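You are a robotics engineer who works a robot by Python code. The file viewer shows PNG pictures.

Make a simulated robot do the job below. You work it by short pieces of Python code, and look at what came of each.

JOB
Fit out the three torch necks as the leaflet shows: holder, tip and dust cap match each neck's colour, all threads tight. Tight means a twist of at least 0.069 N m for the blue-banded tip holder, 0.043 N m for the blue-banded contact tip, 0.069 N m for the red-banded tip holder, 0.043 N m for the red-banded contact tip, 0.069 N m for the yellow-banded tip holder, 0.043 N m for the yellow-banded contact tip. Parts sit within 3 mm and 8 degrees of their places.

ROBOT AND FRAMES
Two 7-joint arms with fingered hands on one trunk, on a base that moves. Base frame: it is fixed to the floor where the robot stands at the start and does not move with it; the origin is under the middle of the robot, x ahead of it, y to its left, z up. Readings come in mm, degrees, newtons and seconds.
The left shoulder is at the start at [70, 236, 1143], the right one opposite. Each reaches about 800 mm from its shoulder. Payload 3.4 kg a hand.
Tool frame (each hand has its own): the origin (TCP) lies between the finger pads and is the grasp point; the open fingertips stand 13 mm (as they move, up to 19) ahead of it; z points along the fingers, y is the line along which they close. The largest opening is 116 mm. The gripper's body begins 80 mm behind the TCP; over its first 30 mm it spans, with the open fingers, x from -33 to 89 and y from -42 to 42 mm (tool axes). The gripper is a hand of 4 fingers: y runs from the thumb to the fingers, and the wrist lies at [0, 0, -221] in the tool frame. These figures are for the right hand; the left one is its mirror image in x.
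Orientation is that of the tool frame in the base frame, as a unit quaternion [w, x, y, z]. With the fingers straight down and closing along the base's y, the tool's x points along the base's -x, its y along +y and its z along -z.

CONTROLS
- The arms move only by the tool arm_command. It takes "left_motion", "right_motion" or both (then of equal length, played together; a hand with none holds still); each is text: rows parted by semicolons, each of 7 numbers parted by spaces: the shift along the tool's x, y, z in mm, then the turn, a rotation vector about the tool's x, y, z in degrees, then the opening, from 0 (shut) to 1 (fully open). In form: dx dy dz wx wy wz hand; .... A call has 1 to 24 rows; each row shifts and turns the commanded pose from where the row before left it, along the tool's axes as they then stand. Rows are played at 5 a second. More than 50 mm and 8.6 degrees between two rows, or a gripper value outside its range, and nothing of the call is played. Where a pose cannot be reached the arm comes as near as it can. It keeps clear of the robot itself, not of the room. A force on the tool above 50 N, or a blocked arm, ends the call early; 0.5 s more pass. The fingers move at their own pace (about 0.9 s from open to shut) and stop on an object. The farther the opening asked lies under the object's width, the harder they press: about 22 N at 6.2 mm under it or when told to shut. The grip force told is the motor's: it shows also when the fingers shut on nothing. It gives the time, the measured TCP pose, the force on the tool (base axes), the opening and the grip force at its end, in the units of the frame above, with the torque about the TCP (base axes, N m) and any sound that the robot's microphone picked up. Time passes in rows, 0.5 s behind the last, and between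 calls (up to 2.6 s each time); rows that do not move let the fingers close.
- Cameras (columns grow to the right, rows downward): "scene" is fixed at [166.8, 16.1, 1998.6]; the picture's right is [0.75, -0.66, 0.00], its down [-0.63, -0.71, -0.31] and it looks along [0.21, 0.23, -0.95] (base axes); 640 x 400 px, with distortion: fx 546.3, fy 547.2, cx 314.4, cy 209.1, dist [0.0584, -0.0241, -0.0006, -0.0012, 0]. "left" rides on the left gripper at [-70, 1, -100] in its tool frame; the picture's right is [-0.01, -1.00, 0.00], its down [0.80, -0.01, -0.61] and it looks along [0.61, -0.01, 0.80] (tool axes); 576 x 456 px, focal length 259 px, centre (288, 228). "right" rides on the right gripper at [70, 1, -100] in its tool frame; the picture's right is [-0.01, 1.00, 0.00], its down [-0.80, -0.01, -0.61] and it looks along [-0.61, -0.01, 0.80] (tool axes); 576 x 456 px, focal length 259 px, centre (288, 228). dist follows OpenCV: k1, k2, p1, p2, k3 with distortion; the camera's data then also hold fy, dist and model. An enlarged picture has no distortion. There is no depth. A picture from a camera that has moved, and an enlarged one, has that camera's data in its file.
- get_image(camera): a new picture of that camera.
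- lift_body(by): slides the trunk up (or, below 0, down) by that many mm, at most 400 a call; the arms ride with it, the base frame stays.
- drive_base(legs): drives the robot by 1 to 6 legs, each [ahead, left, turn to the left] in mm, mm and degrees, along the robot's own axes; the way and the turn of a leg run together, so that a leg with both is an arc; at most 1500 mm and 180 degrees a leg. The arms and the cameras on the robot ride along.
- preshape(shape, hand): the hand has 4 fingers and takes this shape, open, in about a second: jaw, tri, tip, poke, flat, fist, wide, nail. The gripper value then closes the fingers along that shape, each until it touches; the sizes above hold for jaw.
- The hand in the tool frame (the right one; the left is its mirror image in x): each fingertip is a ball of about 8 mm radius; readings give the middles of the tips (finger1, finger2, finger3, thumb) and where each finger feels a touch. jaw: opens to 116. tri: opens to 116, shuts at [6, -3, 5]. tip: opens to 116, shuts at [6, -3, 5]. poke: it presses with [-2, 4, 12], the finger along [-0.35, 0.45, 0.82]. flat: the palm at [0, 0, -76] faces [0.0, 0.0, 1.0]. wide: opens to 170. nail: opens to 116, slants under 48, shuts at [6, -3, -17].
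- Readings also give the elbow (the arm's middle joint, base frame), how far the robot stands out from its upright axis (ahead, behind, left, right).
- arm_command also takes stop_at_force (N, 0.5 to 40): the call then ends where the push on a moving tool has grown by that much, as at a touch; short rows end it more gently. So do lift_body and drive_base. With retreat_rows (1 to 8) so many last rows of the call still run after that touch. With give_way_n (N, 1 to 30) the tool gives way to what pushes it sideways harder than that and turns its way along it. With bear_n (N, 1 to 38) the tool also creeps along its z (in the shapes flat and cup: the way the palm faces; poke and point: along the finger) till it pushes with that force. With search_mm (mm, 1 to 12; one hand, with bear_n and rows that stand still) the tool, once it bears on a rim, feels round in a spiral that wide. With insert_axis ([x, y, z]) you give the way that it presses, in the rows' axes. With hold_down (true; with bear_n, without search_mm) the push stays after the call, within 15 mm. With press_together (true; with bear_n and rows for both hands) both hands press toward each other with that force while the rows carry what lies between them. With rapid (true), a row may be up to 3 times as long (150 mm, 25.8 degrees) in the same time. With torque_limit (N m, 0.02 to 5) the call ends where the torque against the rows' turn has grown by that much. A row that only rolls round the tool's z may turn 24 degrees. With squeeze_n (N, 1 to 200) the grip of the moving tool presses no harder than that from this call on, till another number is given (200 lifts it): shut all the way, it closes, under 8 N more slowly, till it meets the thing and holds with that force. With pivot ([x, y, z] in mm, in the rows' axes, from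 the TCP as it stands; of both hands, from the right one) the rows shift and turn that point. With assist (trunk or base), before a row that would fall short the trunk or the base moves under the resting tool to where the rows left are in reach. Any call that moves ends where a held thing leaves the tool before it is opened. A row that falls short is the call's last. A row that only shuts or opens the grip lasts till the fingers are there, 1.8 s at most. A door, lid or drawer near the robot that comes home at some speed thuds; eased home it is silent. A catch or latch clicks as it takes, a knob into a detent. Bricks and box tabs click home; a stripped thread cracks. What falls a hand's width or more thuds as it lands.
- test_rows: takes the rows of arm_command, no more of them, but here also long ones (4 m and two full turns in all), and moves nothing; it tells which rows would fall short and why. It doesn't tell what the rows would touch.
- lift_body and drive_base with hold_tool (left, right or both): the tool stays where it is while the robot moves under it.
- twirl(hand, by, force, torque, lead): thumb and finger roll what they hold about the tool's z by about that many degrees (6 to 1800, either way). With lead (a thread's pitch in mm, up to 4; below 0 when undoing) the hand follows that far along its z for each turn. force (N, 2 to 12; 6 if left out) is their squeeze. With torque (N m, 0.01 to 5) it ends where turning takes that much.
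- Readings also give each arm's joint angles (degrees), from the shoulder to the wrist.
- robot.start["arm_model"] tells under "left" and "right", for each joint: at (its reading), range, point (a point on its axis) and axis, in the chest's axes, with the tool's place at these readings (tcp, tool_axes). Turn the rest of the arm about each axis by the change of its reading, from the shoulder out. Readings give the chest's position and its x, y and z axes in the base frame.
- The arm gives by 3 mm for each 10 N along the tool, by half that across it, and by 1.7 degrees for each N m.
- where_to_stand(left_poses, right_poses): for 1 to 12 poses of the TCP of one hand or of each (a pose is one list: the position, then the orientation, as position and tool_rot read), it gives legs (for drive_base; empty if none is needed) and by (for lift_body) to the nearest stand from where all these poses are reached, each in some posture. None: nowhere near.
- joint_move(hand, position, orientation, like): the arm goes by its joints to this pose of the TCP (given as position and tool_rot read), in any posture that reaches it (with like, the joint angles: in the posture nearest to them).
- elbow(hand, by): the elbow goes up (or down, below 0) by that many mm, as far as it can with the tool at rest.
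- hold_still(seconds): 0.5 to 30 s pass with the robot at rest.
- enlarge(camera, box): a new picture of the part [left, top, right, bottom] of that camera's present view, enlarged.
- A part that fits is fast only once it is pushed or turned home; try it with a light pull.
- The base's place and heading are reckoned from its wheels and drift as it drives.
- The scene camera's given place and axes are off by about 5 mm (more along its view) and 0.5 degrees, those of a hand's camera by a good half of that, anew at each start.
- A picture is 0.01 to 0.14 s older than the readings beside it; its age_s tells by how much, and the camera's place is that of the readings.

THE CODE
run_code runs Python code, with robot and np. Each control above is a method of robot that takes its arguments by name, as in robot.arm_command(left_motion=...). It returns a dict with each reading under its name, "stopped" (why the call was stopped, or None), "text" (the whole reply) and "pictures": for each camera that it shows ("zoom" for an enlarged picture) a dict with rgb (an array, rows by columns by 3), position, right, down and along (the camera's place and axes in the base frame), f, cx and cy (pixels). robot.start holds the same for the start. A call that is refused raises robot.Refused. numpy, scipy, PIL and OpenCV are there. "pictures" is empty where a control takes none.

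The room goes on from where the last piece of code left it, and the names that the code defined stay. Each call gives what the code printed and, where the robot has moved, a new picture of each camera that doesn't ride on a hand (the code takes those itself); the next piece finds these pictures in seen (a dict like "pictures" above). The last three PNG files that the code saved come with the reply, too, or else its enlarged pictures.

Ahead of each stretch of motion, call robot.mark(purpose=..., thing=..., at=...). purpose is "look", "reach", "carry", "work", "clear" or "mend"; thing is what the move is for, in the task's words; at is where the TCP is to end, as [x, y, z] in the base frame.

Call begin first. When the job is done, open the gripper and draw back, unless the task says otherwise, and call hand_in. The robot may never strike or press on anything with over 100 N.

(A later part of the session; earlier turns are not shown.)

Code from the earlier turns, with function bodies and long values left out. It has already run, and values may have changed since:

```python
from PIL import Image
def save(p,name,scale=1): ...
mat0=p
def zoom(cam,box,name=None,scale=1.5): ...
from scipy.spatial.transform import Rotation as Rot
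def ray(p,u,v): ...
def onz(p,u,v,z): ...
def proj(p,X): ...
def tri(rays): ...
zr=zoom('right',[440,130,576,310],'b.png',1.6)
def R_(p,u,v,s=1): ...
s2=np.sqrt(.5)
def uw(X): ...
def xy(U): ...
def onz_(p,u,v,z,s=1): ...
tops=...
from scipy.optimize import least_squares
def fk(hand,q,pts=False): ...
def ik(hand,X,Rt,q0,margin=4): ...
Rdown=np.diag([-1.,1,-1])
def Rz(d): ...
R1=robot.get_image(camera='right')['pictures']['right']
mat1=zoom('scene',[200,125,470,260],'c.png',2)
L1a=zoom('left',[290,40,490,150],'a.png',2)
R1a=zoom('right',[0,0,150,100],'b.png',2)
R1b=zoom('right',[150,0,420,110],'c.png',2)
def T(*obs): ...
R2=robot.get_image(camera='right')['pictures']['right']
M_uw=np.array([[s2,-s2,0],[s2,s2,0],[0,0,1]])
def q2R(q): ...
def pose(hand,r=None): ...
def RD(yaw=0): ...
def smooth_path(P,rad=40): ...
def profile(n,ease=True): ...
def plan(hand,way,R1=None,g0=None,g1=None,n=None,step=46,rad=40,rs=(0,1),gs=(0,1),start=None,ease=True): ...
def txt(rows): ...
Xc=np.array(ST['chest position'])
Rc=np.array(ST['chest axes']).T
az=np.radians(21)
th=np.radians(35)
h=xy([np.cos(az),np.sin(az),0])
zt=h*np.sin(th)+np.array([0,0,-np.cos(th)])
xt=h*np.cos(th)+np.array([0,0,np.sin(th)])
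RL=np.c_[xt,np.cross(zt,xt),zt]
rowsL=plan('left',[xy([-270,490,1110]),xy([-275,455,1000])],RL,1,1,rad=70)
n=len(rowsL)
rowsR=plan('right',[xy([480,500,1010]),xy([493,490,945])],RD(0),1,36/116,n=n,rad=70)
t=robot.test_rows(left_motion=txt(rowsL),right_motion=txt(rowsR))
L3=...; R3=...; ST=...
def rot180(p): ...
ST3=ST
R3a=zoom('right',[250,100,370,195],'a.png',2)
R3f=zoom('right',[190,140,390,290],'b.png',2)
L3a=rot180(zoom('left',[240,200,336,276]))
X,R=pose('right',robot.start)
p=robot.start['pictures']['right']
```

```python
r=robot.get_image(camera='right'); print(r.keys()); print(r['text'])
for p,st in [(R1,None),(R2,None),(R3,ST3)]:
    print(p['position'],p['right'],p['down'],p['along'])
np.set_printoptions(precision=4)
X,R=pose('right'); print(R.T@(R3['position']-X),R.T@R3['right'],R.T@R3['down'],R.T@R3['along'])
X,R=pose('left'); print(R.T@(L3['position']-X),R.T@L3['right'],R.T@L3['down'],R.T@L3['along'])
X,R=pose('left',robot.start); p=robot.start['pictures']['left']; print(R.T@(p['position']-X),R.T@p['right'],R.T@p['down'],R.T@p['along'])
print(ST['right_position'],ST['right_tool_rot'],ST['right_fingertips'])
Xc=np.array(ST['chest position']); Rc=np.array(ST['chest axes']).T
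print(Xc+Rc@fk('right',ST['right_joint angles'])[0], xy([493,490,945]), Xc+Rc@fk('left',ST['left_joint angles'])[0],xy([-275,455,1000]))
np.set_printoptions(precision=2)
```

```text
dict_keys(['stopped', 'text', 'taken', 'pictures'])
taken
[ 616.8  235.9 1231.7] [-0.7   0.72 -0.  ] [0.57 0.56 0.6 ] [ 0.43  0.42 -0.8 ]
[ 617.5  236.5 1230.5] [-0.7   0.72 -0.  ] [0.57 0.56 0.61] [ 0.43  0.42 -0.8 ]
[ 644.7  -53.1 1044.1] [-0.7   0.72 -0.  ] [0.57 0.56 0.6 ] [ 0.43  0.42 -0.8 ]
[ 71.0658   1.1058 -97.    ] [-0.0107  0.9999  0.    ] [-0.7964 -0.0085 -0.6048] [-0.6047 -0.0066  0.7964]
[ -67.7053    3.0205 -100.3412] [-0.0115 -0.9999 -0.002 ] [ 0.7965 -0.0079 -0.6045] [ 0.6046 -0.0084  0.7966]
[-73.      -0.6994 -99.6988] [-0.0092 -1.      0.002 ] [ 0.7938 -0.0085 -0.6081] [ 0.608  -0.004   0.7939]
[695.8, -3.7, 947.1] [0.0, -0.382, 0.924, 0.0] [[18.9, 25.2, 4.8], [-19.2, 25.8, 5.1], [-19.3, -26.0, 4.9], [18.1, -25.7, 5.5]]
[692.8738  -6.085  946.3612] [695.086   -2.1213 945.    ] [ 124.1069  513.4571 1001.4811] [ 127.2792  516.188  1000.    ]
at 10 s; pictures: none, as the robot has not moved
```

```python
from scipy.ndimage import map_coordinates, gaussian_filter
from PIL import ImageDraw
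def prep(p,sig=0.8):
    if '_g' not in p: p['_g']=np.stack([gaussian_filter(p['rgb'][...,k].astype(float),sig) for k in range(3)],-1)
    return p['_g']
def edge_search(p,uv,nrm,rng=4.):
    g=prep(p); ts=np.arange(-rng-1,rng+1.01,.25)
    P=uv[:,None,:]+ts[None,:,None]*nrm[:,None,:]
    V=np.stack([map_coordinates(g[...,k],[P[...,1],P[...,0]],order=1,mode='nearest') for k in range(3)],-1)
    D=np.linalg.norm(V[:,4:]-V[:,:-4],axis=-1); tt=ts[2:-2]
    D2=D*np.exp(-.5*(tt/(rng*1.2))**2)
    i=np.clip(D2.argmax(1),2,len(tt)-3); idx=np.arange(len(uv))
    w=np.stack([D[idx,i+k] for k in range(-2,3)],1); w2=np.maximum(w-w.min(1,keepdims=True),1e-6)
    t=(w2*np.stack([tt[i+k] for k in range(-2,3)],1)).sum(1)/w2.sum(1)
    H,W=g.shape[:2]; ok=(uv[:,0]>3)&(uv[:,0]<W-4)&(uv[:,1]>3)&(uv[:,1]<H-4)
    return t,D[idx,i]*ok
def overlay(p,curves,name,scale=2,crop=None):
    im=Image.fromarray(p['rgb'].astype(np.uint8)); im=im.resize((int(im.width*scale),int(im.height*scale)),Image.LANCZOS); d=ImageDraw.Draw(im)
    cols=['red','cyan','yellow','magenta','lime','white']
    for j,cv in enumerate(curves):
        for u,v in np.atleast_2d(cv):
            x=(u+.5)*scale-.5;y=(v+.5)*scale-.5; d.ellipse([x-1,y-1,x+1,y+1],fill=cols[j%6])
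    if crop: im=im.crop(crop)
    if name: im.save(name)
    return im
def camdir(p,uv):
    uv=np.atleast_2d(uv); d=np.c_[(uv[:,0]-p['cx'])/p['f'],(uv[:,1]-p['cy'])/p['f'],np.ones(len(uv))]; return d/np.linalg.norm(d,axis=1,keepdims=True)
def fit_ball(p,pts):
    pts=np.array(pts,float)
    for it in range(4):
        d=camdir(p,pts); n=np.linalg.lstsq(d,np.ones(len(d)),rcond=None)[0]; ca=1/np.linalg.norm(n); n=n*ca; al=np.arccos(ca)
        e1=d[0]-n*(d[0]@n); e1/=np.linalg.norm(e1); e2=np.cross(n,e1)
        an=np.unwrap(np.arctan2(d@e2,d@e1)); A=np.linspace(an[0],an[-1],50)
        def cur(al):
            c=n*np.cos(al)+np.sin(al)*(np.cos(A)[:,None]*e1+np.sin(A)[:,None]*e2); return np.c_[p['cx']+p['f']*c[:,0]/c[:,2],p['cy']+p['f']*c[:,1]/c[:,2]]
        uv=cur(al); nr=cur(al*1.01)-uv; nr/=np.linalg.norm(nr,axis=1,keepdims=True)
        t,s=edge_search(p,uv,nr,2.5); pts=uv+t[:,None]*nr
    return n,al,pts,t.std()
B=[[(185,130),(220,126),(250,131),(290,153),(315,187),(328,230),(325,265),(305,300)],
   [(945,128),(905,124),(870,133),(830,163),(810,195),(803,230),(806,262),(830,305)],
   [(270,522),(300,523),(330,535),(352,560),(364,595),(363,630),(350,655)],
   [(862,520),(830,522),(800,535),(777,560),(767,595),(769,625),(783,652)]]
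FB=[fit_ball(R3f,np.array(b_)/2) for b_ in B]
for n_,al,pts,sd in FB: print(n_*8/np.sin(al),sd)
overlay(R3f,[f[2] for f in FB],'a.png')
tips=np.array([[19,-25.6,5],[19,25.6,5],[-19,-25.6,5],[-19,25.6,5.]])
Rm0=np.array([[-0.0107,0.9999,0],[-0.7964,-0.0085,-0.6048],[-0.6047,-0.0066,0.7964]]).T
def res(x):
    Rm=Rot.from_rotvec(np.radians(x[3:6])).as_matrix()@Rm0; t=np.array([70,1,-100])+x[:3]; out=[]
    for (n_,al,pts,sd),T_ in zip(FB,tips):
        C=Rm.T@(T_-t); d=camdir(R3f,pts); out+=list((np.linalg.norm(np.cross(d,C),axis=1)-x[6])/.3/3)
    return np.r_[out,x[:3]/2.5,x[3:6]/.3]
s=least_squares(res,np.r_[np.zeros(6),8]); print(s.x,np.abs(s.fun[:-6]).mean())
```

```text
[-26.59 -23.63 117.29] 0.3742003888969313
[ 26.45 -23.42 115.91] 0.2918752196916952
[-26.44   7.06 138.85] 0.6649927847856478
[ 27.02   6.84 141.73] 0.24358616427451635
[-0.2  -0.64 -0.06  0.03 -0.19 -0.32  7.44] 0.17535564951406207
at 10 s; pictures: a.png
```

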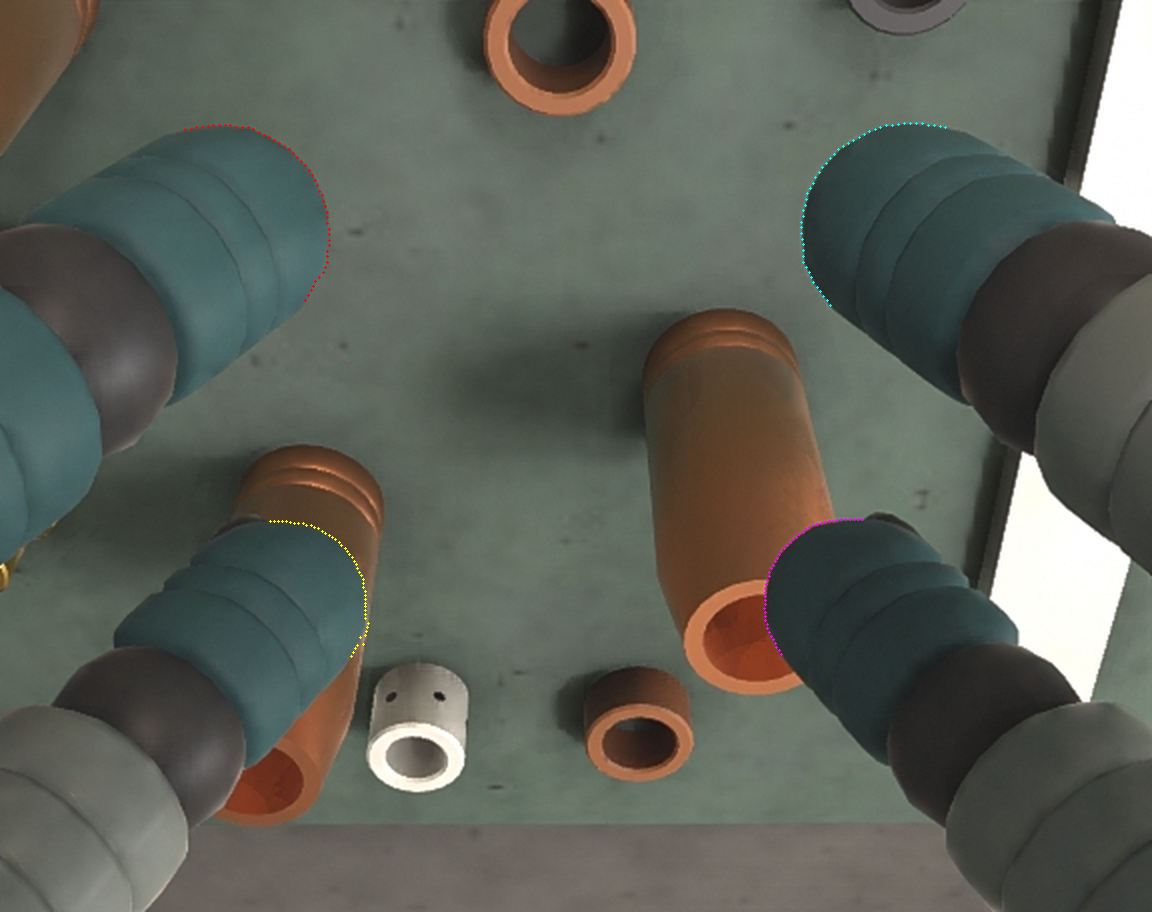

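```python
MT=np.array([70,1,-100])+s.x[:3]; MR=Rot.from_rotvec(np.radians(s.x[3:6])).as_matrix()@Rm0
def tool_from_pic(p):
    Rp=np.c_[p['right'],p['down'],p['along']]; U_,_,V_=np.linalg.svd(Rp@Rm0.T); R=U_@V_
    return np.array(p['position'])-R@np.array([70,1,-100.]),R
def cam(p,X=None,R=None):
    Xp,Rp=tool_from_pic(p)
    X=Xp if X is None else X; R=Rp if R is None else R
    q=dict(p); q['position']=X+R@MT; C=R@MR; q['right'],q['down'],q['along']=C.T; q['X']=X; q['R']=R; return q
cR1a,cR1b,cR1,cR3,cR3a,cR3f=[cam(p) for p in (R1a,R1b,R1,R3,R3a,R3f)]
print('whiteB',T((cR1a,672,447,2),(cR3f,416,757,2)))
print('brownA',T((cR1a,961,458,2),(cR3f,639,742,2)))
print('blackC',T((cR1b,750,70,2),(cR3,1091,467,2)))
print('capR',T((cR1b,563,33,2),(cR3,1028,483,2)))
print('mat corner',T((cR1b,836,382,2),(cR3,1060,557,2)))
print('speck',T((cR1a,882,619,2),(cR3f,496,787,2)))
print('tipB',T((cam(zr),745,349,1.6),(cR3,837,240,2)))
print('mat corner near',T((cam(zr),35,562,1.6),(cR3,226,99,2)))
R3L=zoom('right',[370,60,576,270],'a.png',2)
R3R=zoom('right',[100,40,330,290],'b.png',2)
```

```text
whiteB (array([524.61, 629.24, 840.68]), [0.19, 0.19])
brownA (array([480.94, 631.66, 834.43]), [0.09, 0.09])
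blackC (array([225.13, 590.29, 831.05]), [0.31, 0.31])
capR (array([276.93, 582.9 , 852.53]), [0.49, 0.49])
mat corner (array([189.42, 670.6 , 821.82]), [0.03, 0.03])
speck (array([510.65, 656.64, 823.14]), [0.16, 0.16])
tipB (array([403.62, 468.79, 855.42]), [0.34, 0.34])
mat corner near (array([616.02, 428.41, 824.07]), [0.82, 0.82])
at 10 s; pictures: a.png, b.png
```

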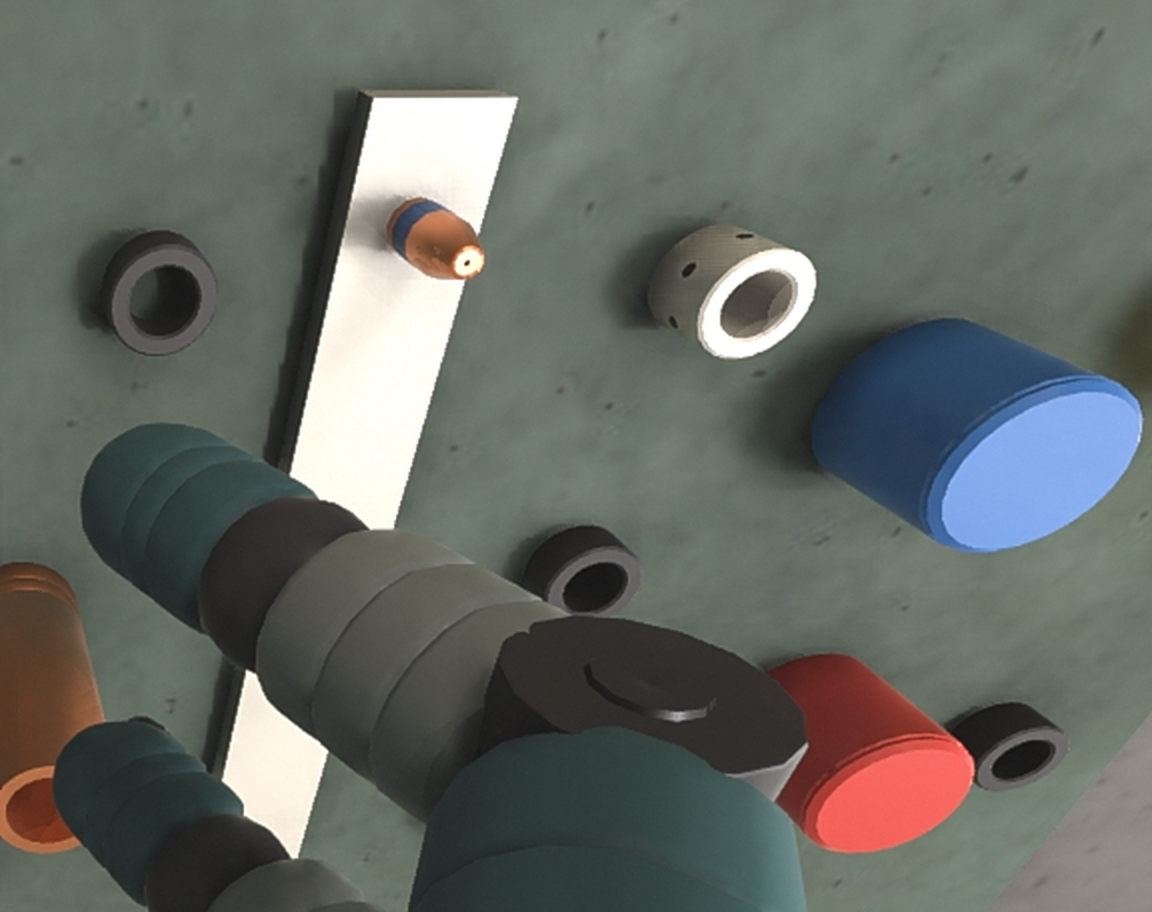

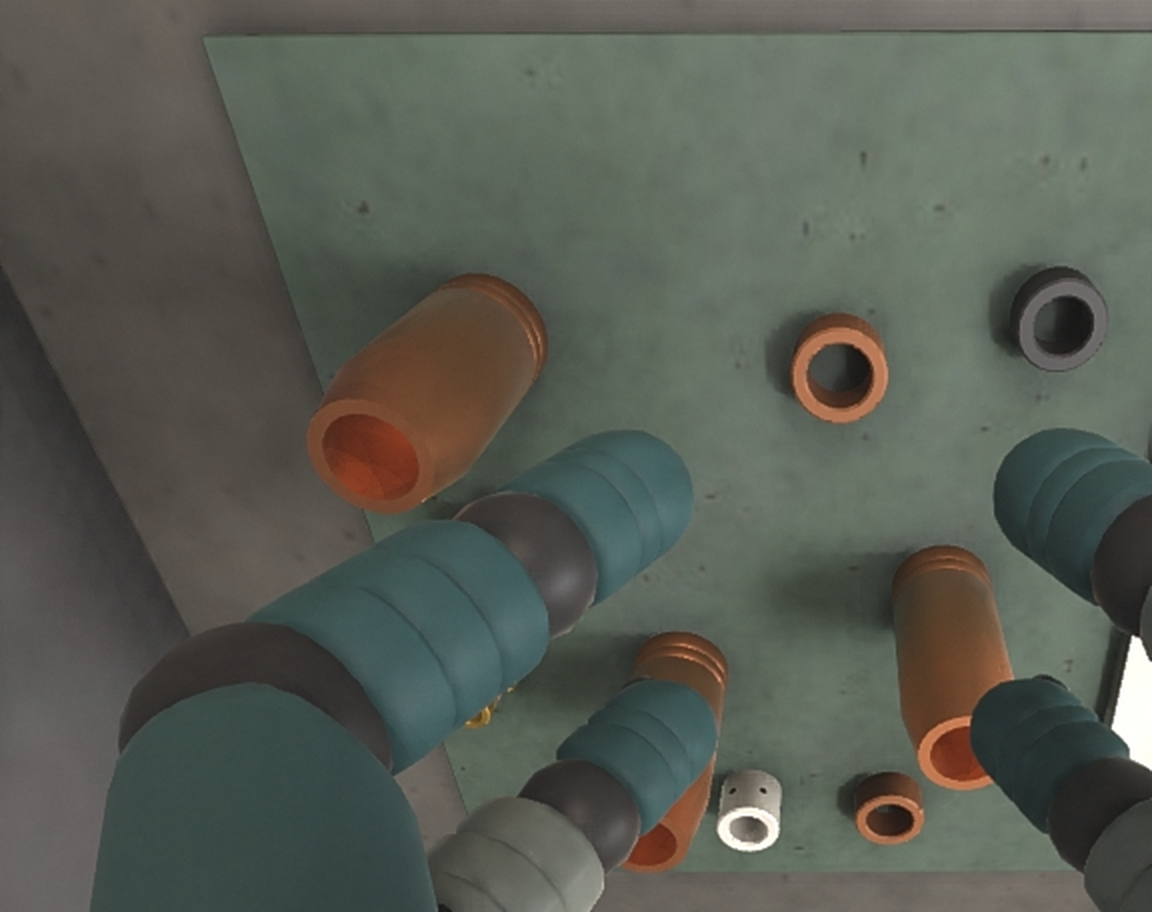

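```python
def circ(p,C,r,z,a0,a1,ax=None,n=24):
    # angle 0 = toward the camera
    ax=np.array([0,0,1.]) if ax is None else ax/np.linalg.norm(ax)
    e1=p['position']-C; e1=e1-ax*(e1@ax); e1/=np.linalg.norm(e1); e2=np.cross(ax,e1)
    A=np.radians(np.linspace(a0,a1,n)); return C+ax*z+r*(np.cos(A)[:,None]*e1+np.sin(A)[:,None]*e2)
def side(p,C,r0,z0,r1,z1,sg,ax=None,n=12):
    ax=np.array([0,0,1.]) if ax is None else ax/np.linalg.norm(ax)
    e1=p['position']-C; hz=e1@ax; e1=e1-ax*hz; D=np.linalg.norm(e1); e1/=D; e2=np.cross(ax,e1)
    k=(r1-r0)/(z1-z0); a=np.arccos(np.clip((r0+k*(hz-z0))/D,-1,1))*sg; t=np.linspace(0,1,n)[:,None]
    return C+ax*(z0+(z1-z0)*t)+(r0+(r1-r0)*t)*(np.cos(a)*e1+np.sin(a)*e2)
def fit(ps,model,x0,sig,rngs=(8,4,2.5,2),minstr=4,show=None,scale=2):
    # model(p,x)-> list of 3D curves ; sig: prior sigma for each parameter
    ps=ps if isinstance(ps,list) else [ps]
    x0=np.array(x0,float); sig=np.array(sig,float); x=x0.copy()
    for rg in rngs:
        obs=[]
        for p in ps:
            cs=[proj(p,c_) for c_ in model(p,x)]; N=[]
            for uv in cs:
                t=np.gradient(uv,axis=0); t/=np.linalg.norm(t,axis=1,keepdims=True)+1e-9; N.append(np.c_[-t[:,1],t[:,0]])
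            uv=np.vstack(cs); N=np.vstack(N); t,st=edge_search(p,uv,N,rg); w=np.clip((st-minstr)/(2*minstr),0,1)
            obs.append((uv+t[:,None]*N,N,w))
        def f(x):
            o=[(((np.vstack([proj(p,c_) for c_ in model(p,x)])-q)*N).sum(1))*w for p,(q,N,w) in zip(ps,obs)]
            return np.concatenate(o)
        def g(x):
            e=f(x); c_=max(rg/4,.6); return np.r_[np.sign(e)*c_*np.sqrt(np.log1p((e/c_)**2))/2,(x-x0)/sig]
        x=least_squares(g,x,x_scale=np.minimum(sig,1)).x
    e=f(x); W=np.concatenate([o[2] for o in obs]); q=(np.median(np.abs(e[W>.5])) if (W>.5).any() else 9,(W>.5).mean())
    if show:
        for p,nm in zip(ps,show if isinstance(show,list) else [show]): overlay(p,[proj(p,c_) for c_ in model(p,x)],nm,scale)
    return x,np.round(q,2)
def ring_free(p,x):
    C=x[:3];Ro,Ri,h=x[3:6]
    return [circ(p,C,Ro,h-.5,105,255),circ(p,C,Ro,.4,-65,65),circ(p,C,Ri,h-.5,-80,80),circ(p,C,Ri,0.4,125,235)]
ZM=823.
C=onz_(cR3a,357,412,ZM+11.5,2); C[2]=ZM
x,q=fit(cR3a,ring_free,np.r_[C,10,7,11.5],[3,3,.01,1,1,1],show='a.png'); print(uw(x[:3]),x[3:],q); xb=x
C=onz_(cR3a,946,282,ZM+9,2); C[2]=ZM
x,q=fit(cR3a,ring_free,np.r_[C,9.5,6,9],[3,3,.01,1,1,1],show='b.png'); print(uw(x[:3]),x[3:],q)
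```

```text
[495.1  491.88 823.  ] [10.56  7.57 11.83] [0.31 0.73]
[446.58 481.59 823.  ] [9.96 6.24 9.49] [0.36 0.66]
at 10 s; pictures: a.png, b.png
```

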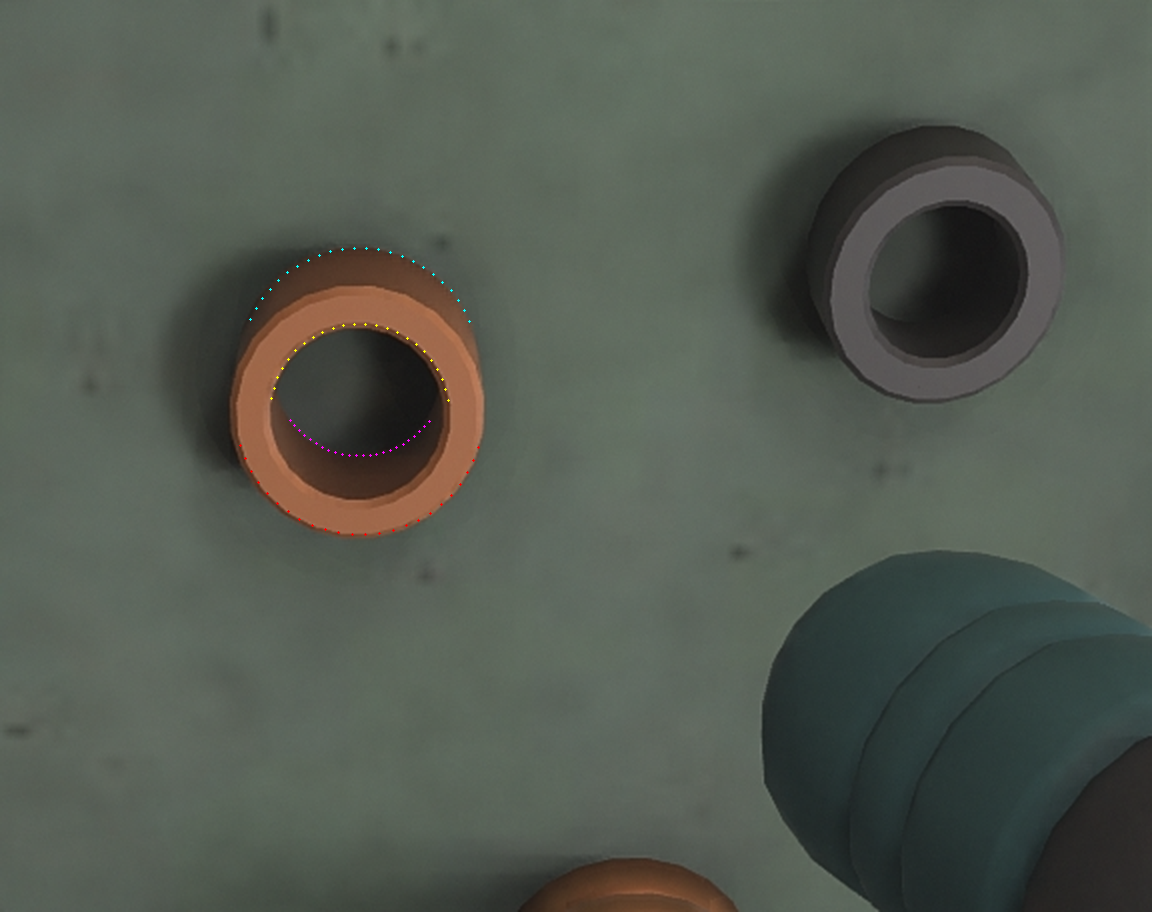

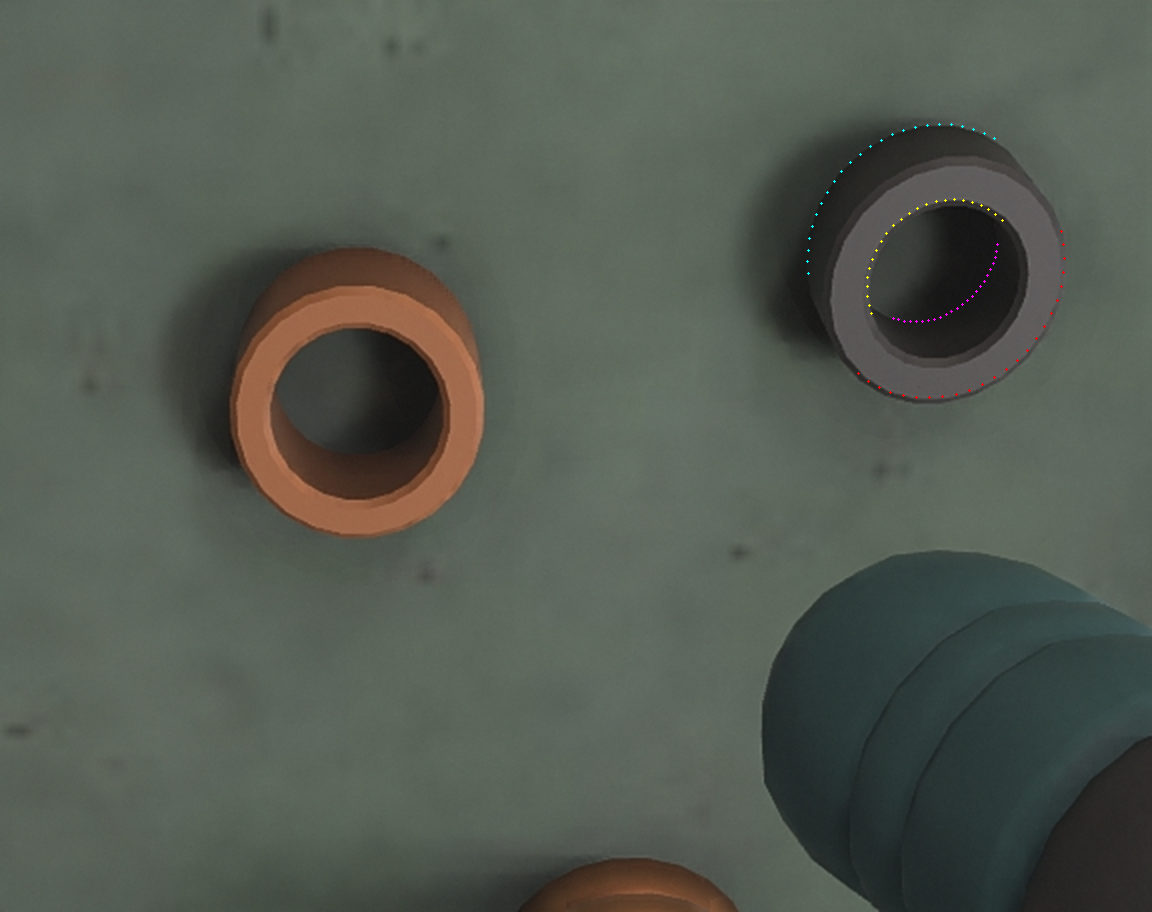

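```python
def tool_on_x(p,u,v,xv,sc=2):
    o,d=R_(p,u,v,sc); o=p['R'].T@(o-p['X']); d=p['R'].T@d; return o+d*(xv-o[0])/d[0]
print('knuckle',tool_on_x(cR3,922,437,31),'dip',tool_on_x(cR3,752,388,19),'base',tool_on_x(cR3,885,760,19))
print('open: knuckle',tool_on_x(cR1,975,450,31))
H={'brown':12,'white':17.5,'black':9.5,'hold':27,'noz':62,'cap':30,'tip':32.4}
RAD={'brown':10.5,'white':10,'black':10,'hold':9,'noz':14,'cap':17.5,'tip':5}
import re
kind=lambda k: re.match('[a-z]+',k).group()
print('nozC',T((cam(R3R),370,455,2),(mat0,802,394,1.5)))
sc={k:uw(onz_(mat0,u,v,ZM+H[kind(k)],1.5))[:2] for k,(u,v,h_) in tops.items()}
sc['blackC']=uw(onz_(mat1,829,334,ZM+9.5,2))[:2]; sc['capY']=uw(onz_(mat1,840,523,ZM+30,2))[:2]
kn={'whiteB':(524.6,629.2),'brownA':(480.9,631.7),'blackC':(225.1,590.3),'capR':(276.9,582.9),'tipB':(403.6,468.8),'brownC':(495.1,491.9),'blackB':(446.6,481.6)}
A=np.array([np.r_[sc[k],1] for k in kn]); Bm=np.array([kn[k] for k in kn]); Af=np.linalg.lstsq(A,Bm,rcond=None)[0]; print(Af,A@Af-Bm)
PART={k:np.r_[np.r_[v,1]@Af,ZM] for k,v in sc.items()}
for k in kn: PART[k]=np.r_[kn[k],ZM]
for k,v in PART.items(): print(k,v)
print('studB',T((L1a,210,634,2),(L3a,402,357,2)),'R',T((L1a,629,635,2),(L3a,691,201,2)),'Y',T((L1a,1045,639,2),(L3a,882,98,2)))
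def neck_free(p,x):
    C=x[:3];Rc_,hc,Rb,hb,Rs,hs=x[3:9]
    return [side(p,C,Rc_,-hc+1,Rc_,-1,1),side(p,C,Rc_,-hc+1,Rc_,-1,-1),circ(p,C,Rc_,-hc,-80,80),circ(p,C,Rc_,0,100,130,n=8),circ(p,C,Rc_,0,230,260,n=8),circ(p,C,Rc_,0,-70,70),
            side(p,C,Rb,1,Rb,hb-2,1),side(p,C,Rb,1,Rb,hb-2,-1),circ(p,C,Rb,0,-80,80),circ(p,C,Rb-1.2,hb,100,130,n=5),circ(p,C,Rb-1.2,hb,230,260,n=5),circ(p,C,Rs-.7,hs,110,250,n=10),side(p,C,Rs,hb+1,Rs,hs-1.5,1),side(p,C,Rs,hb+1,Rs,hs-1.5,-1)]
S=tri([R_(L1a,210,634,2),R_(L3a,402,357,2)])[0]
x,q=fit(L3a,neck_free,np.r_[S-[0,0,21],13,14,6.7,13,3.6,21],[.5,.5,2,1,2,1,1,1,1],show='a.png'); print(uw(x[:3]),x[3:],q)
```

```text
knuckle [ 31.    44.67 -45.45] dip [ 19.    34.18 -11.89] base [ 19.    28.2  -79.33]
open: knuckle [ 31.    49.75 -48.29]
nozC (array([553.38, 471.94, 927.77]), [4.01, 4.01])
[[ 1.01 -0.  ]
 [ 0.01  1.  ]
 [ 1.32  0.91]] [[ 0.33  0.75]
 [-0.58 -1.07]
 [-0.4  -0.3 ]
 [ 0.72  0.71]
 [-0.37 -0.56]
 [ 0.23  0.11]
 [ 0.08  0.37]]
brownA [480.9 631.7 823. ]
brownB [583.52 636.3  823.  ]
brownC [495.1 491.9 823. ]
whiteA [345.46 611.33 823.  ]
whiteB [524.6 629.2 823. ]
whiteC [342.95 481.73 823.  ]
blackA [345.73 542.12 823.  ]
blackB [446.6 481.6 823. ]
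holdB [321.14 574.35 823.  ]
holdR [594.42 575.2  823.  ]
holdY [580.72 533.42 823.  ]
nozA [471.44 556.67 823.  ]
nozB [545.69 584.24 823.  ]
nozC [579.47 488.54 823.  ]
capR [276.9 582.9 823. ]
capB [292.07 506.63 823.  ]
tipB [403.6 468.8 823. ]
tipR [403.43 547.86 823.  ]
tipY [404.06 627.02 823.  ]
blackC [225.1 590.3 823. ]
capY [229.55 489.01 823.  ]
studB (array([-96.87, 542.19, 968.46]), [0.24, 0.24]) R (array([ -7.77, 542.17, 968.8 ]), [0.0, 0.0]) Y (array([ 80.55, 541.93, 969.2 ]), [0.16, 0.16])
[-96.87 542.31 949.18] [13.26 15.3   6.78 12.12  3.66 19.49] [0.28 0.87]
at 10 s; pictures: a.png
```

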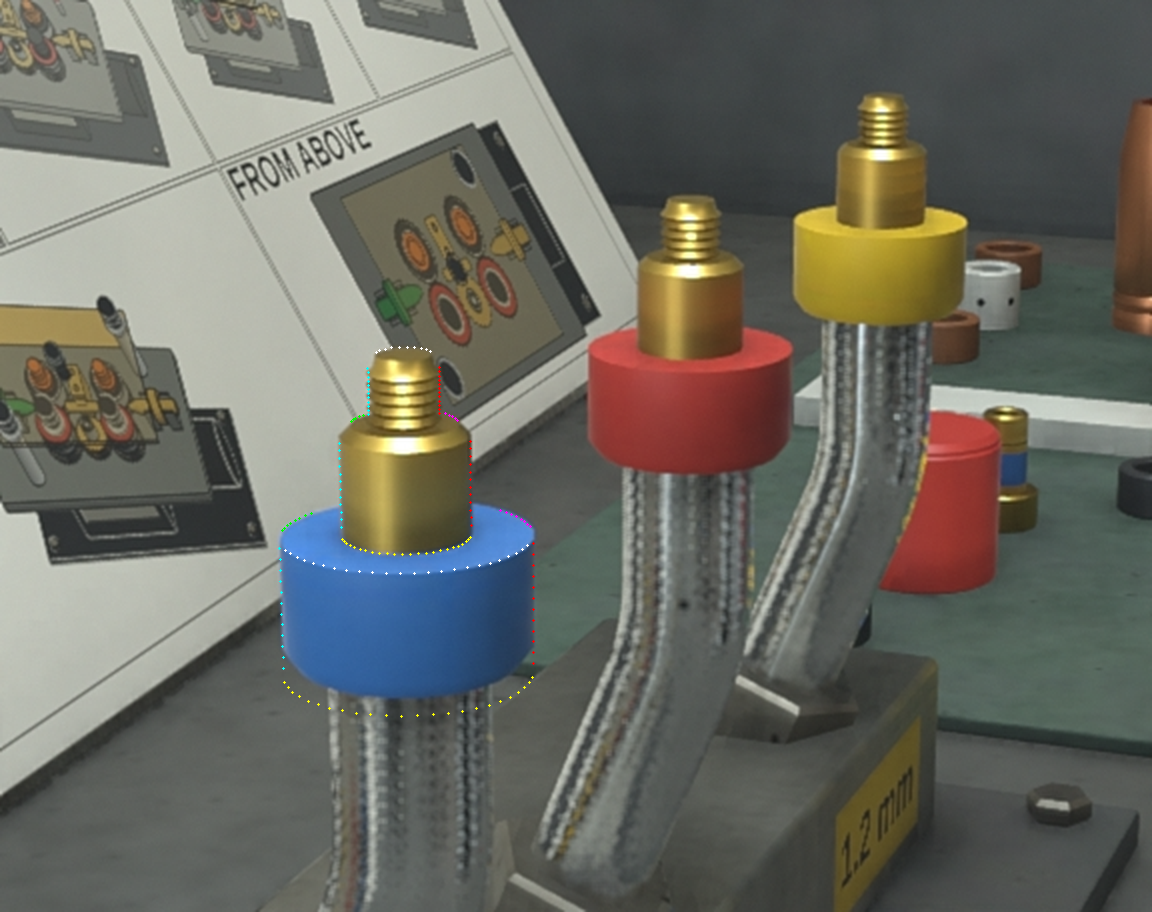

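```python
H['noz']=65
PIN=np.array([19.,0,5])
def hand_spheres(op):
    y=op/2+8; k=45+ (op-35)*0.07; out=[]
    ch=[(y,5,8),(y+(k-y)*.42,-12,9.5),(k,-46,12.5),(28,-80,14)]
    for a,b_ in zip(ch[:-1],ch[1:]):
        for t in np.linspace(0,1,6):
            v=np.array(a)*(1-t)+np.array(b_)*t
            for sx in (19,-19):
                for sy in (1,-1): out.append((sx,sy*v[0],v[1],v[2]))
    return np.array(out)
LEFT=set(PART)
def clearance(name,zg,yaw,op,left=None):
    left=LEFT if left is None else left
    S=hand_spheres(op); R=M_uw@RD(yaw); Pw=(S[:,:3]-PIN)@R.T+np.r_[PART[name][:2],ZM+zg]; best=(99,None)
    for k in left:
        if k==name: continue
        d=np.linalg.norm(Pw[:,:2]-PART[k][:2],axis=1)-RAD[kind(k)]; dz=np.maximum(Pw[:,2]-(ZM+H[kind(k)]),0)
        c_=(np.hypot(np.maximum(d,0),dz)-S[:,3]).min()
        if c_<best[0]: best=(round(c_,1),k)
    if kind(name)!='tip':
        d=np.hypot(np.maximum(np.abs(Pw[:,0]-403.7)-12.5,0),np.maximum(np.abs(Pw[:,1]-548)-100,0)); dz=np.maximum(Pw[:,2]-(ZM+9),0); c_=(np.hypot(d,dz)-S[:,3]).min()
        if c_<best[0]: best=(round(c_,1),'strip')
    return best
left=set(PART); yaws=list(range(-90,91,15)); print(' '*8,*['%5d'%y for y in yaws])
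for nm,zg,op in [('brownC',9,32),('brownA',9,32),('brownB',9,32),('holdB',18,24),('holdR',18,24),('holdY',18,24),('whiteA',12,31),('whiteB',12,31),('whiteC',12,31),('tipB',20,22),('tipR',20,22),('tipY',20,22),('blackA',9,31),('blackB',9,31),('blackC',9,31),('nozA',40,40),('nozB',40,40),('nozC',40,40),('capY',20,47),('capB',20,47),('capR',20,47)]:
    print('%8s'%nm,*['%5.0f'%clearance(nm,zg,y,op,left)[0] for y in yaws]); left.discard(nm)
```

```text
-90   -75   -60   -45   -30   -15     0    15    30    45    60    75    90
  brownC     4    -2    -0    -7   -12    -8     4     5     8     1   -12   -12    -2
  brownA     0    -7    -9    -8     2    -2    -4    -0     6    10    11     5     5
  brownB    10     9    13    20    20    14    10    10     3    -5    -7    -5   -12
   holdB     3    -7    -8    -6    -6    -8    -8    -4    -9    -9    -9    -7    -9
   holdR     2     8    13     2    -8   -12   -12    -9   -12   -12    -9    -2    -7
   holdY   -12   -12    -7    -5    -8   -12   -12    -2     6     2    -5   -12   -12
  whiteA     0    -4    -5    -4    -4     5    12    10    13     8    -1    -2     4
  whiteB   -10   -12   -12   -10     2    13    23    29    26    20    16     6    -5
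  whiteC     3    -2    -4    -2    -3    -2    -4   -10   -10    -8     2    -4   -10
    tipB     2     6     2     2     3    10    12    11    12    14    18    22    27
    tipR    10    10     2   -10   -12    -2     0     0     7    11     5     4     9
    tipY    14    16    27    27    30    38    48    59    63    60    58    54    46
  blackA    -0    -5    -7    -6    -3     3     6     1     2     4    -3   -10   -10
  blackB     7    -4    -4     5     1    -1    -2    -8    -8    -8    -8    -8    -8
  blackC    -4   -10   -10   -10    -4    -7    -7    -3     6    15    23    29    29
    nozA    13    24    21    10     2     3    12    16    17    22    24    25    28
    nozB    31    36    37    43    51    61    71    81    77    67    57    47    40
    nozC    99    99    99    99    99    99    99    99    99    99    99    99    99
    capY     3    15     4    -7    -9    -5     5     2     5    11    20    29    38
    capB    16    14    12     3    -1     5    16    22    11     2    -0     7    16
    capR    69    62    58    57    59    64    72    73    77    83    90    98    99
at 10 s; pictures: none, as the robot has not moved
```

```python
def clr(name,zg,yaw,op,opc,left=None):
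    return min([clearance(name,zg,yaw,o,left) for o in (op,(op+opc)/2,opc)],key=lambda t:t[0])
left=set(PART)
for nm,zg,op,oc in [('brownC',9,31,15),('brownA',9,31,15),('brownB',9,31,15),('holdB',20,20,5),('holdR',20,20,5),('holdY',20,20,5),('whiteA',12,30,14),('whiteB',12,30,14),('whiteC',12,30,14),('tipB',20,20,2),('tipR',20,20,2),('tipY',20,20,2),('blackA',9,30,14),('blackB',9,30,14),('blackC',9,30,14)]:
    ys=np.arange(-200,121,5); v=np.array([clr(nm,zg,y,op,oc,left)[0] for y in ys])
    pk=[(int(ys[i]),float(v[i]),clr(nm,zg,ys[i],op,oc,left)[1]) for i in range(1,len(ys)-1) if v[i]>=v[i-1] and v[i]>v[i+1] and v[i]>2]
    print(nm,pk); left.discard(nm)
```

```text
brownC [(-190, 9.1, 'blackB'), (-160, 5.9, 'blackB'), (-110, 18.1, 'nozC'), (5, 5.8, 'blackB'), (30, 7.9, 'blackB')]
brownA [(-30, 2.2, 'whiteB'), (40, 11.3, 'tipY'), (60, 10.9, 'strip'), (95, 6.8, 'nozA')]
brownB [(-90, 10.1, 'holdR'), (-40, 23.2, 'holdR'), (20, 10.5, 'nozB')]
holdB [(-90, 4.8, 'whiteA')]
holdR [(-135, 5.2, 'nozC'), (-65, 13.3, 'holdY')]
holdY [(35, 3.8, 'nozB')]
whiteA [(-175, 10.1, 'strip'), (0, 12.8, 'strip'), (35, 14.1, 'capR'), (115, 12.5, 'capR')]
whiteB [(25, 28.6, 'nozA')]
whiteC [(-170, 8.5, 'capB'), (-90, 2.7, 'strip')]
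tipB [(-140, 13.9, 'blackB'), (-5, 13.6, 'blackB'), (105, 29.0, 'blackB')]
tipR [(-155, 2.3, 'nozA'), (-80, 9.1, 'nozA'), (-10, 2.5, 'nozA'), (40, 13.7, 'nozA'), (95, 7.7, 'blackA')]
tipY [(-135, 37.8, 'nozA'), (-55, 28.3, 'nozA'), (25, 65.2, 'blackA'), (70, 58.1, 'capR')]
blackA [(-165, 3.4, 'strip'), (-5, 8.3, 'strip'), (25, 2.7, 'capR'), (50, 5.3, 'capB')]
blackB [(-120, 9.8, 'strip'), (-95, 10.6, 'nozA'), (-45, 4.8, 'strip')]
blackC [(80, 28.5, 'capR')]
at 10 s; pictures: none, as the robot has not moved
```

```python
Xp,_=tool_from_pic(R3)
CMD=[(Xp+np.array(ST['right_position'])+xy([493,490,945]))/3,RD(0)]; YAW=0; G=36.
print(uw(Xp),uw(CMD[0]))
LOG=[]
def tcp_for(P,yaw): return xy(P)-RD(yaw)@PIN
def pinch(): return uw(CMD[0]+CMD[1]@PIN)
def short(r):
    X,R=pose('right',r); e=uw(X-CMD[0]); 
    extra=[l for l in r['text'].split('\n') if not re.match(r'(t:|left_|right_(position|tool_rot|force|ft_torque|grip_width|gripper_force|shape|fingertips|joint angles|elbow):|trunk|robot x|stands|chest|left joints|right joints)',l)]
    print('t%.1f'%r['t'],'pinch',pinch(),'read-cmd',e.round(1),'rot',(M_uw@np.degrees(Rot.from_matrix(R@CMD[1].T).as_rotvec())).round(1),'F',uw(r['right_force']).round(1),'T',uw(r['right_ft_torque']).round(3),'w',r['right_grip_width'],'gf',r['right_gripper_force'],'stop:',r['stopped'],extra)
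def run(rows,**kw):
    global ST,G
    r=robot.arm_command(right_motion=txt(rows),**kw); ST=r; LOG.append(r)
    X,R=CMD
    for w in rows:
        X=X+R@w[:3]; R=R@Rot.from_rotvec(np.radians(w[3:6])).as_matrix()
    CMD[0],CMD[1]=X,R; G=rows[-1][6]*116
    if r['stopped'] or 'bear_n' in kw:
        print('   planned end',pinch()); Xr,Rr=pose('right',r); CMD[0]=Xr
    short(r); return r
def mk(way,yaw=None,g=None,start=None,g0=None,**kw):
    # way: pinch points in table axes; the pinch follows the path
    yaw=YAW if yaw is None else yaw; g0=G if g0 is None else g0; g=g0 if g is None else g
    X0,R0=start or CMD
    rows=plan('right',[xy(w) for w in way],RD(yaw),g0/116,g/116,start=(X0+R0@PIN,R0),**kw)
    for w in rows: w[:3]+=PIN-Rot.from_rotvec(np.radians(w[3:6])).as_matrix()@PIN
    return rows
def go(way,yaw=None,g=None,kw={},**k):
    global YAW
    rows=mk(way,yaw,g,**k); r=run(rows,**kw)
    if yaw is not None: YAW=yaw
    return r
def shot(C,half=48,cam_='right'):
    base=cam(R3,*CMD); u,v=proj(base,C); hx=half; hy=half*456/576
    u=np.clip(u,hx,576-hx); v=np.clip(v,hy,456-hy)
    p=zoom('right',[u-hx,v-hy,u+hx,v+hy]); return cam(p,*CMD)
P=PART['brownC']
robot.mark(purpose='reach',thing='brown insulating ring',at=list(tcp_for(P+[0,0,8.5],28)))
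go([P+[0,0,88],P+[0,0,42]],yaw=28,g=31,rs=(0,.6),step=24,rad=25)
p=shot(xy(P+[0,0,6]))
def ring_model(Ro,Ri,h):
    def m(p,x): return ring_free(p,np.r_[x[:3],Ro,Ri,h])
    return m
x,q=fit(p,ring_free,np.r_[xy(P),xb[3:]],[3,3,1,.05,.2,.3],rngs=(14,8,4,2.5,2),show='a.png'); print(uw(x[:3]),x[3:],q, uw(tool_from_pic(robot.get_image(camera='right')['pictures']['right'])[0]-CMD[0]))
save(robot.get_image(camera='right')['pictures']['right'],'b.png',1.5)
```

```text
[494.52 488.32 944.1 ] [494.05 489.24 945.4 ]
t11.9 pinch [495.1 491.9 865. ] read-cmd [ 0.7 -1.1  0.9] rot [-0.1  0.  -0.1] F [-0.9 -0.1  0.6] T [ 0.05 -0.01 -0.01] w 32.9 gf 0.1 stop: None []
[495.35 492.58 824.25] [10.6   7.43 12.11] [0.4  0.69] [-0.95 -1.1  -0.15]
at 12 s; pictures: scene, a.png, b.png
```

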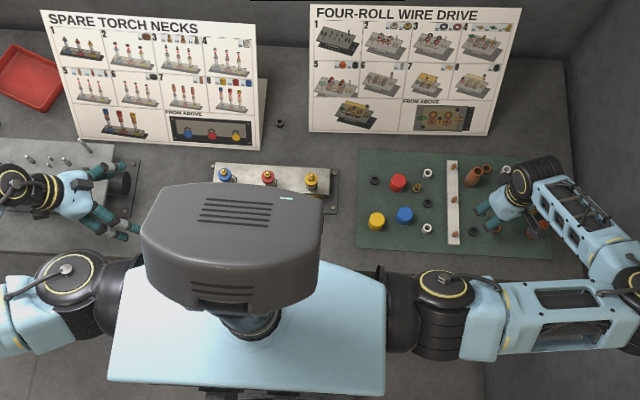

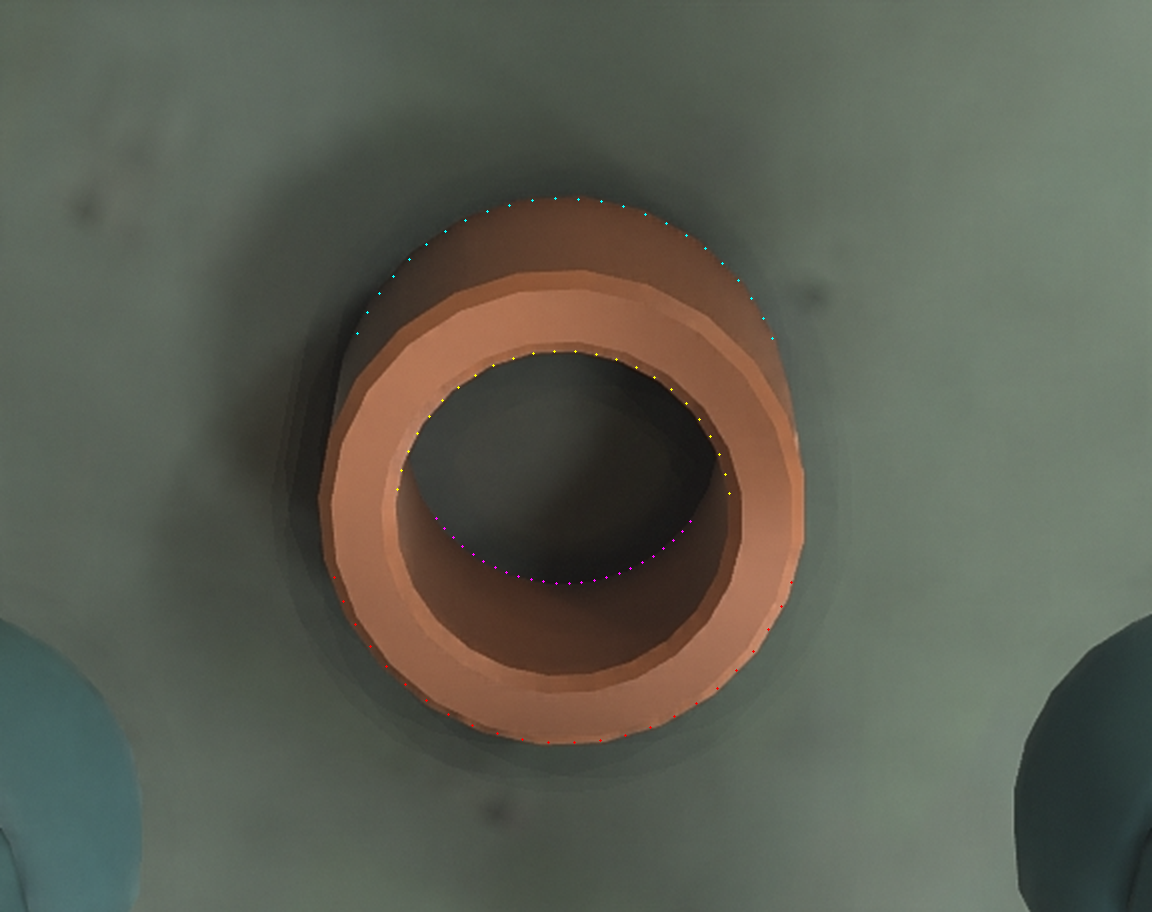

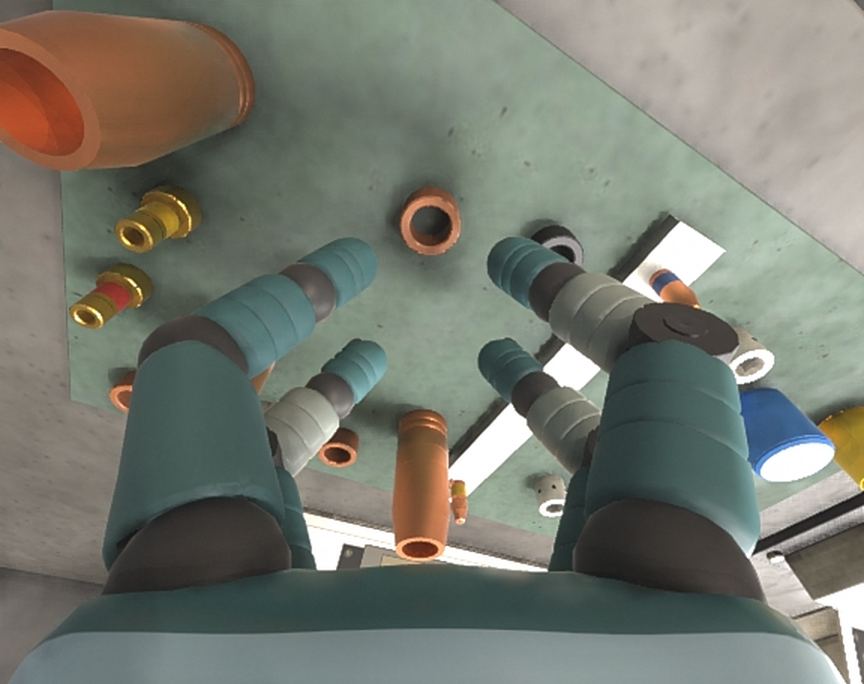

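```python
hold_pic=cam(zoom('right',[35,105,155,230],'c.png',1.5),*CMD)
print(ST['right_fingertips'])
P=uw(x[:3]); 
go([np.r_[P[:2],855],np.r_[P[:2],839]],n=2,ease=False)
r=go([np.r_[P[:2],831]],n=4,ease=False,kw=dict(stop_at_force=2.5))
print(r['text'])
p=shot(xy(P+[0,0,6]),half=60)
x,q=fit(p,ring_model(10.6,7.4,12),xy(P),[3,3,2],rngs=(14,8,4,2.5,2),show='a.png'); print(uw(x[:3]),q, CMD[1].T@(x-CMD[0]))
```

```text
[[19.5, 23.5, 3.9], [-18.6, 23.6, 3.5], [-18.5, -23.8, 4.3], [19.6, -24.3, 3.9]]
t12.8 pinch [495.35 492.58 839.  ] read-cmd [ 0.3 -1.6  1. ] rot [-0.1 -0.1 -0.1] F [-0.5  0.5 -0.1] T [ 0.03  0.   -0.01] w 32.9 gf 0.0 stop: None []
t13.9 pinch [495.35 492.58 831.  ] read-cmd [-1.  -0.3  1.5] rot [-0.1  0.  -0.1] F [0.  0.4 0.7] T [0.03 0.01 0.02] w 33.0 gf 0.1 stop: None ['right_touch: [-, [-19.7, 26.1, 14.4], [-20.0, -25.7, 14.4], -]']
t: 13.9
left_position: [127.1, 517.4, 1000.9]
left_tool_rot: [0.06, 0.933, -0.2, 0.294]
left_force: [-0.4, -0.4, 0.1]
left_ft_torque: [-0.01, 0.01, -0.01]
left_grip_width: 115.8
left_gripper_force: 0.1
left_shape: jaw
left_fingertips: [[-18.9, 66.0, 5.2], [18.8, 65.8, 5.6], [19.1, -66.0, 5.5], [-19.4, -66.2, 5.5]]
left_joint angles: [68.6, 118.7, -93.4, 136.2, -63.7, 48.6, 20.5]
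left_elbow: [-225.9, 417.7, 1302.7]
right_position: [703.2, 16.7, 837.5]
right_tool_rot: [-0.001, -0.594, 0.804, 0.0]
right_force: [0.3, 0.3, 0.7]
right_ft_torque: [0.03, -0.01, 0.02]
right_grip_width: 33.0
right_gripper_force: 0.1
right_shape: tip
right_fingertips: [[19.5, 23.5, 3.9], [-18.6, 23.6, 3.5], [-18.5, -23.8, 4.3], [19.6, -24.3, 3.9]]
right_touch: [-, [-19.7, 26.1, 14.4], [-20.0, -25.7, 14.4], -]
right_joint angles: [42.9, 86.1, -79.1, 101.7, 78.2, -55.6, -99.1]
right_elbow: [568.3, -194.5, 1237.4]
right joints allow a turn about the tool's z of: [270.0, -70.0]
trunk travel left (down, up): [-774.0, 166.0]
robot x, y, heading: [134.7, 92.6, 44.7]
stands out: [403.0, 263.0, 548.0, 564.0]
chest position: [136.8, 93.6, 1266.0]
chest axes: [[0.7105, 0.7037, -0.001], [-0.7037, 0.7105, 0.0002], [0.0008, 0.0006, 1.0]]
[495.99 492.4  824.22] [0.34 0.8 ] [19.45 -0.47 11.78]
at 14 s; pictures: scene, c.png, a.png
```

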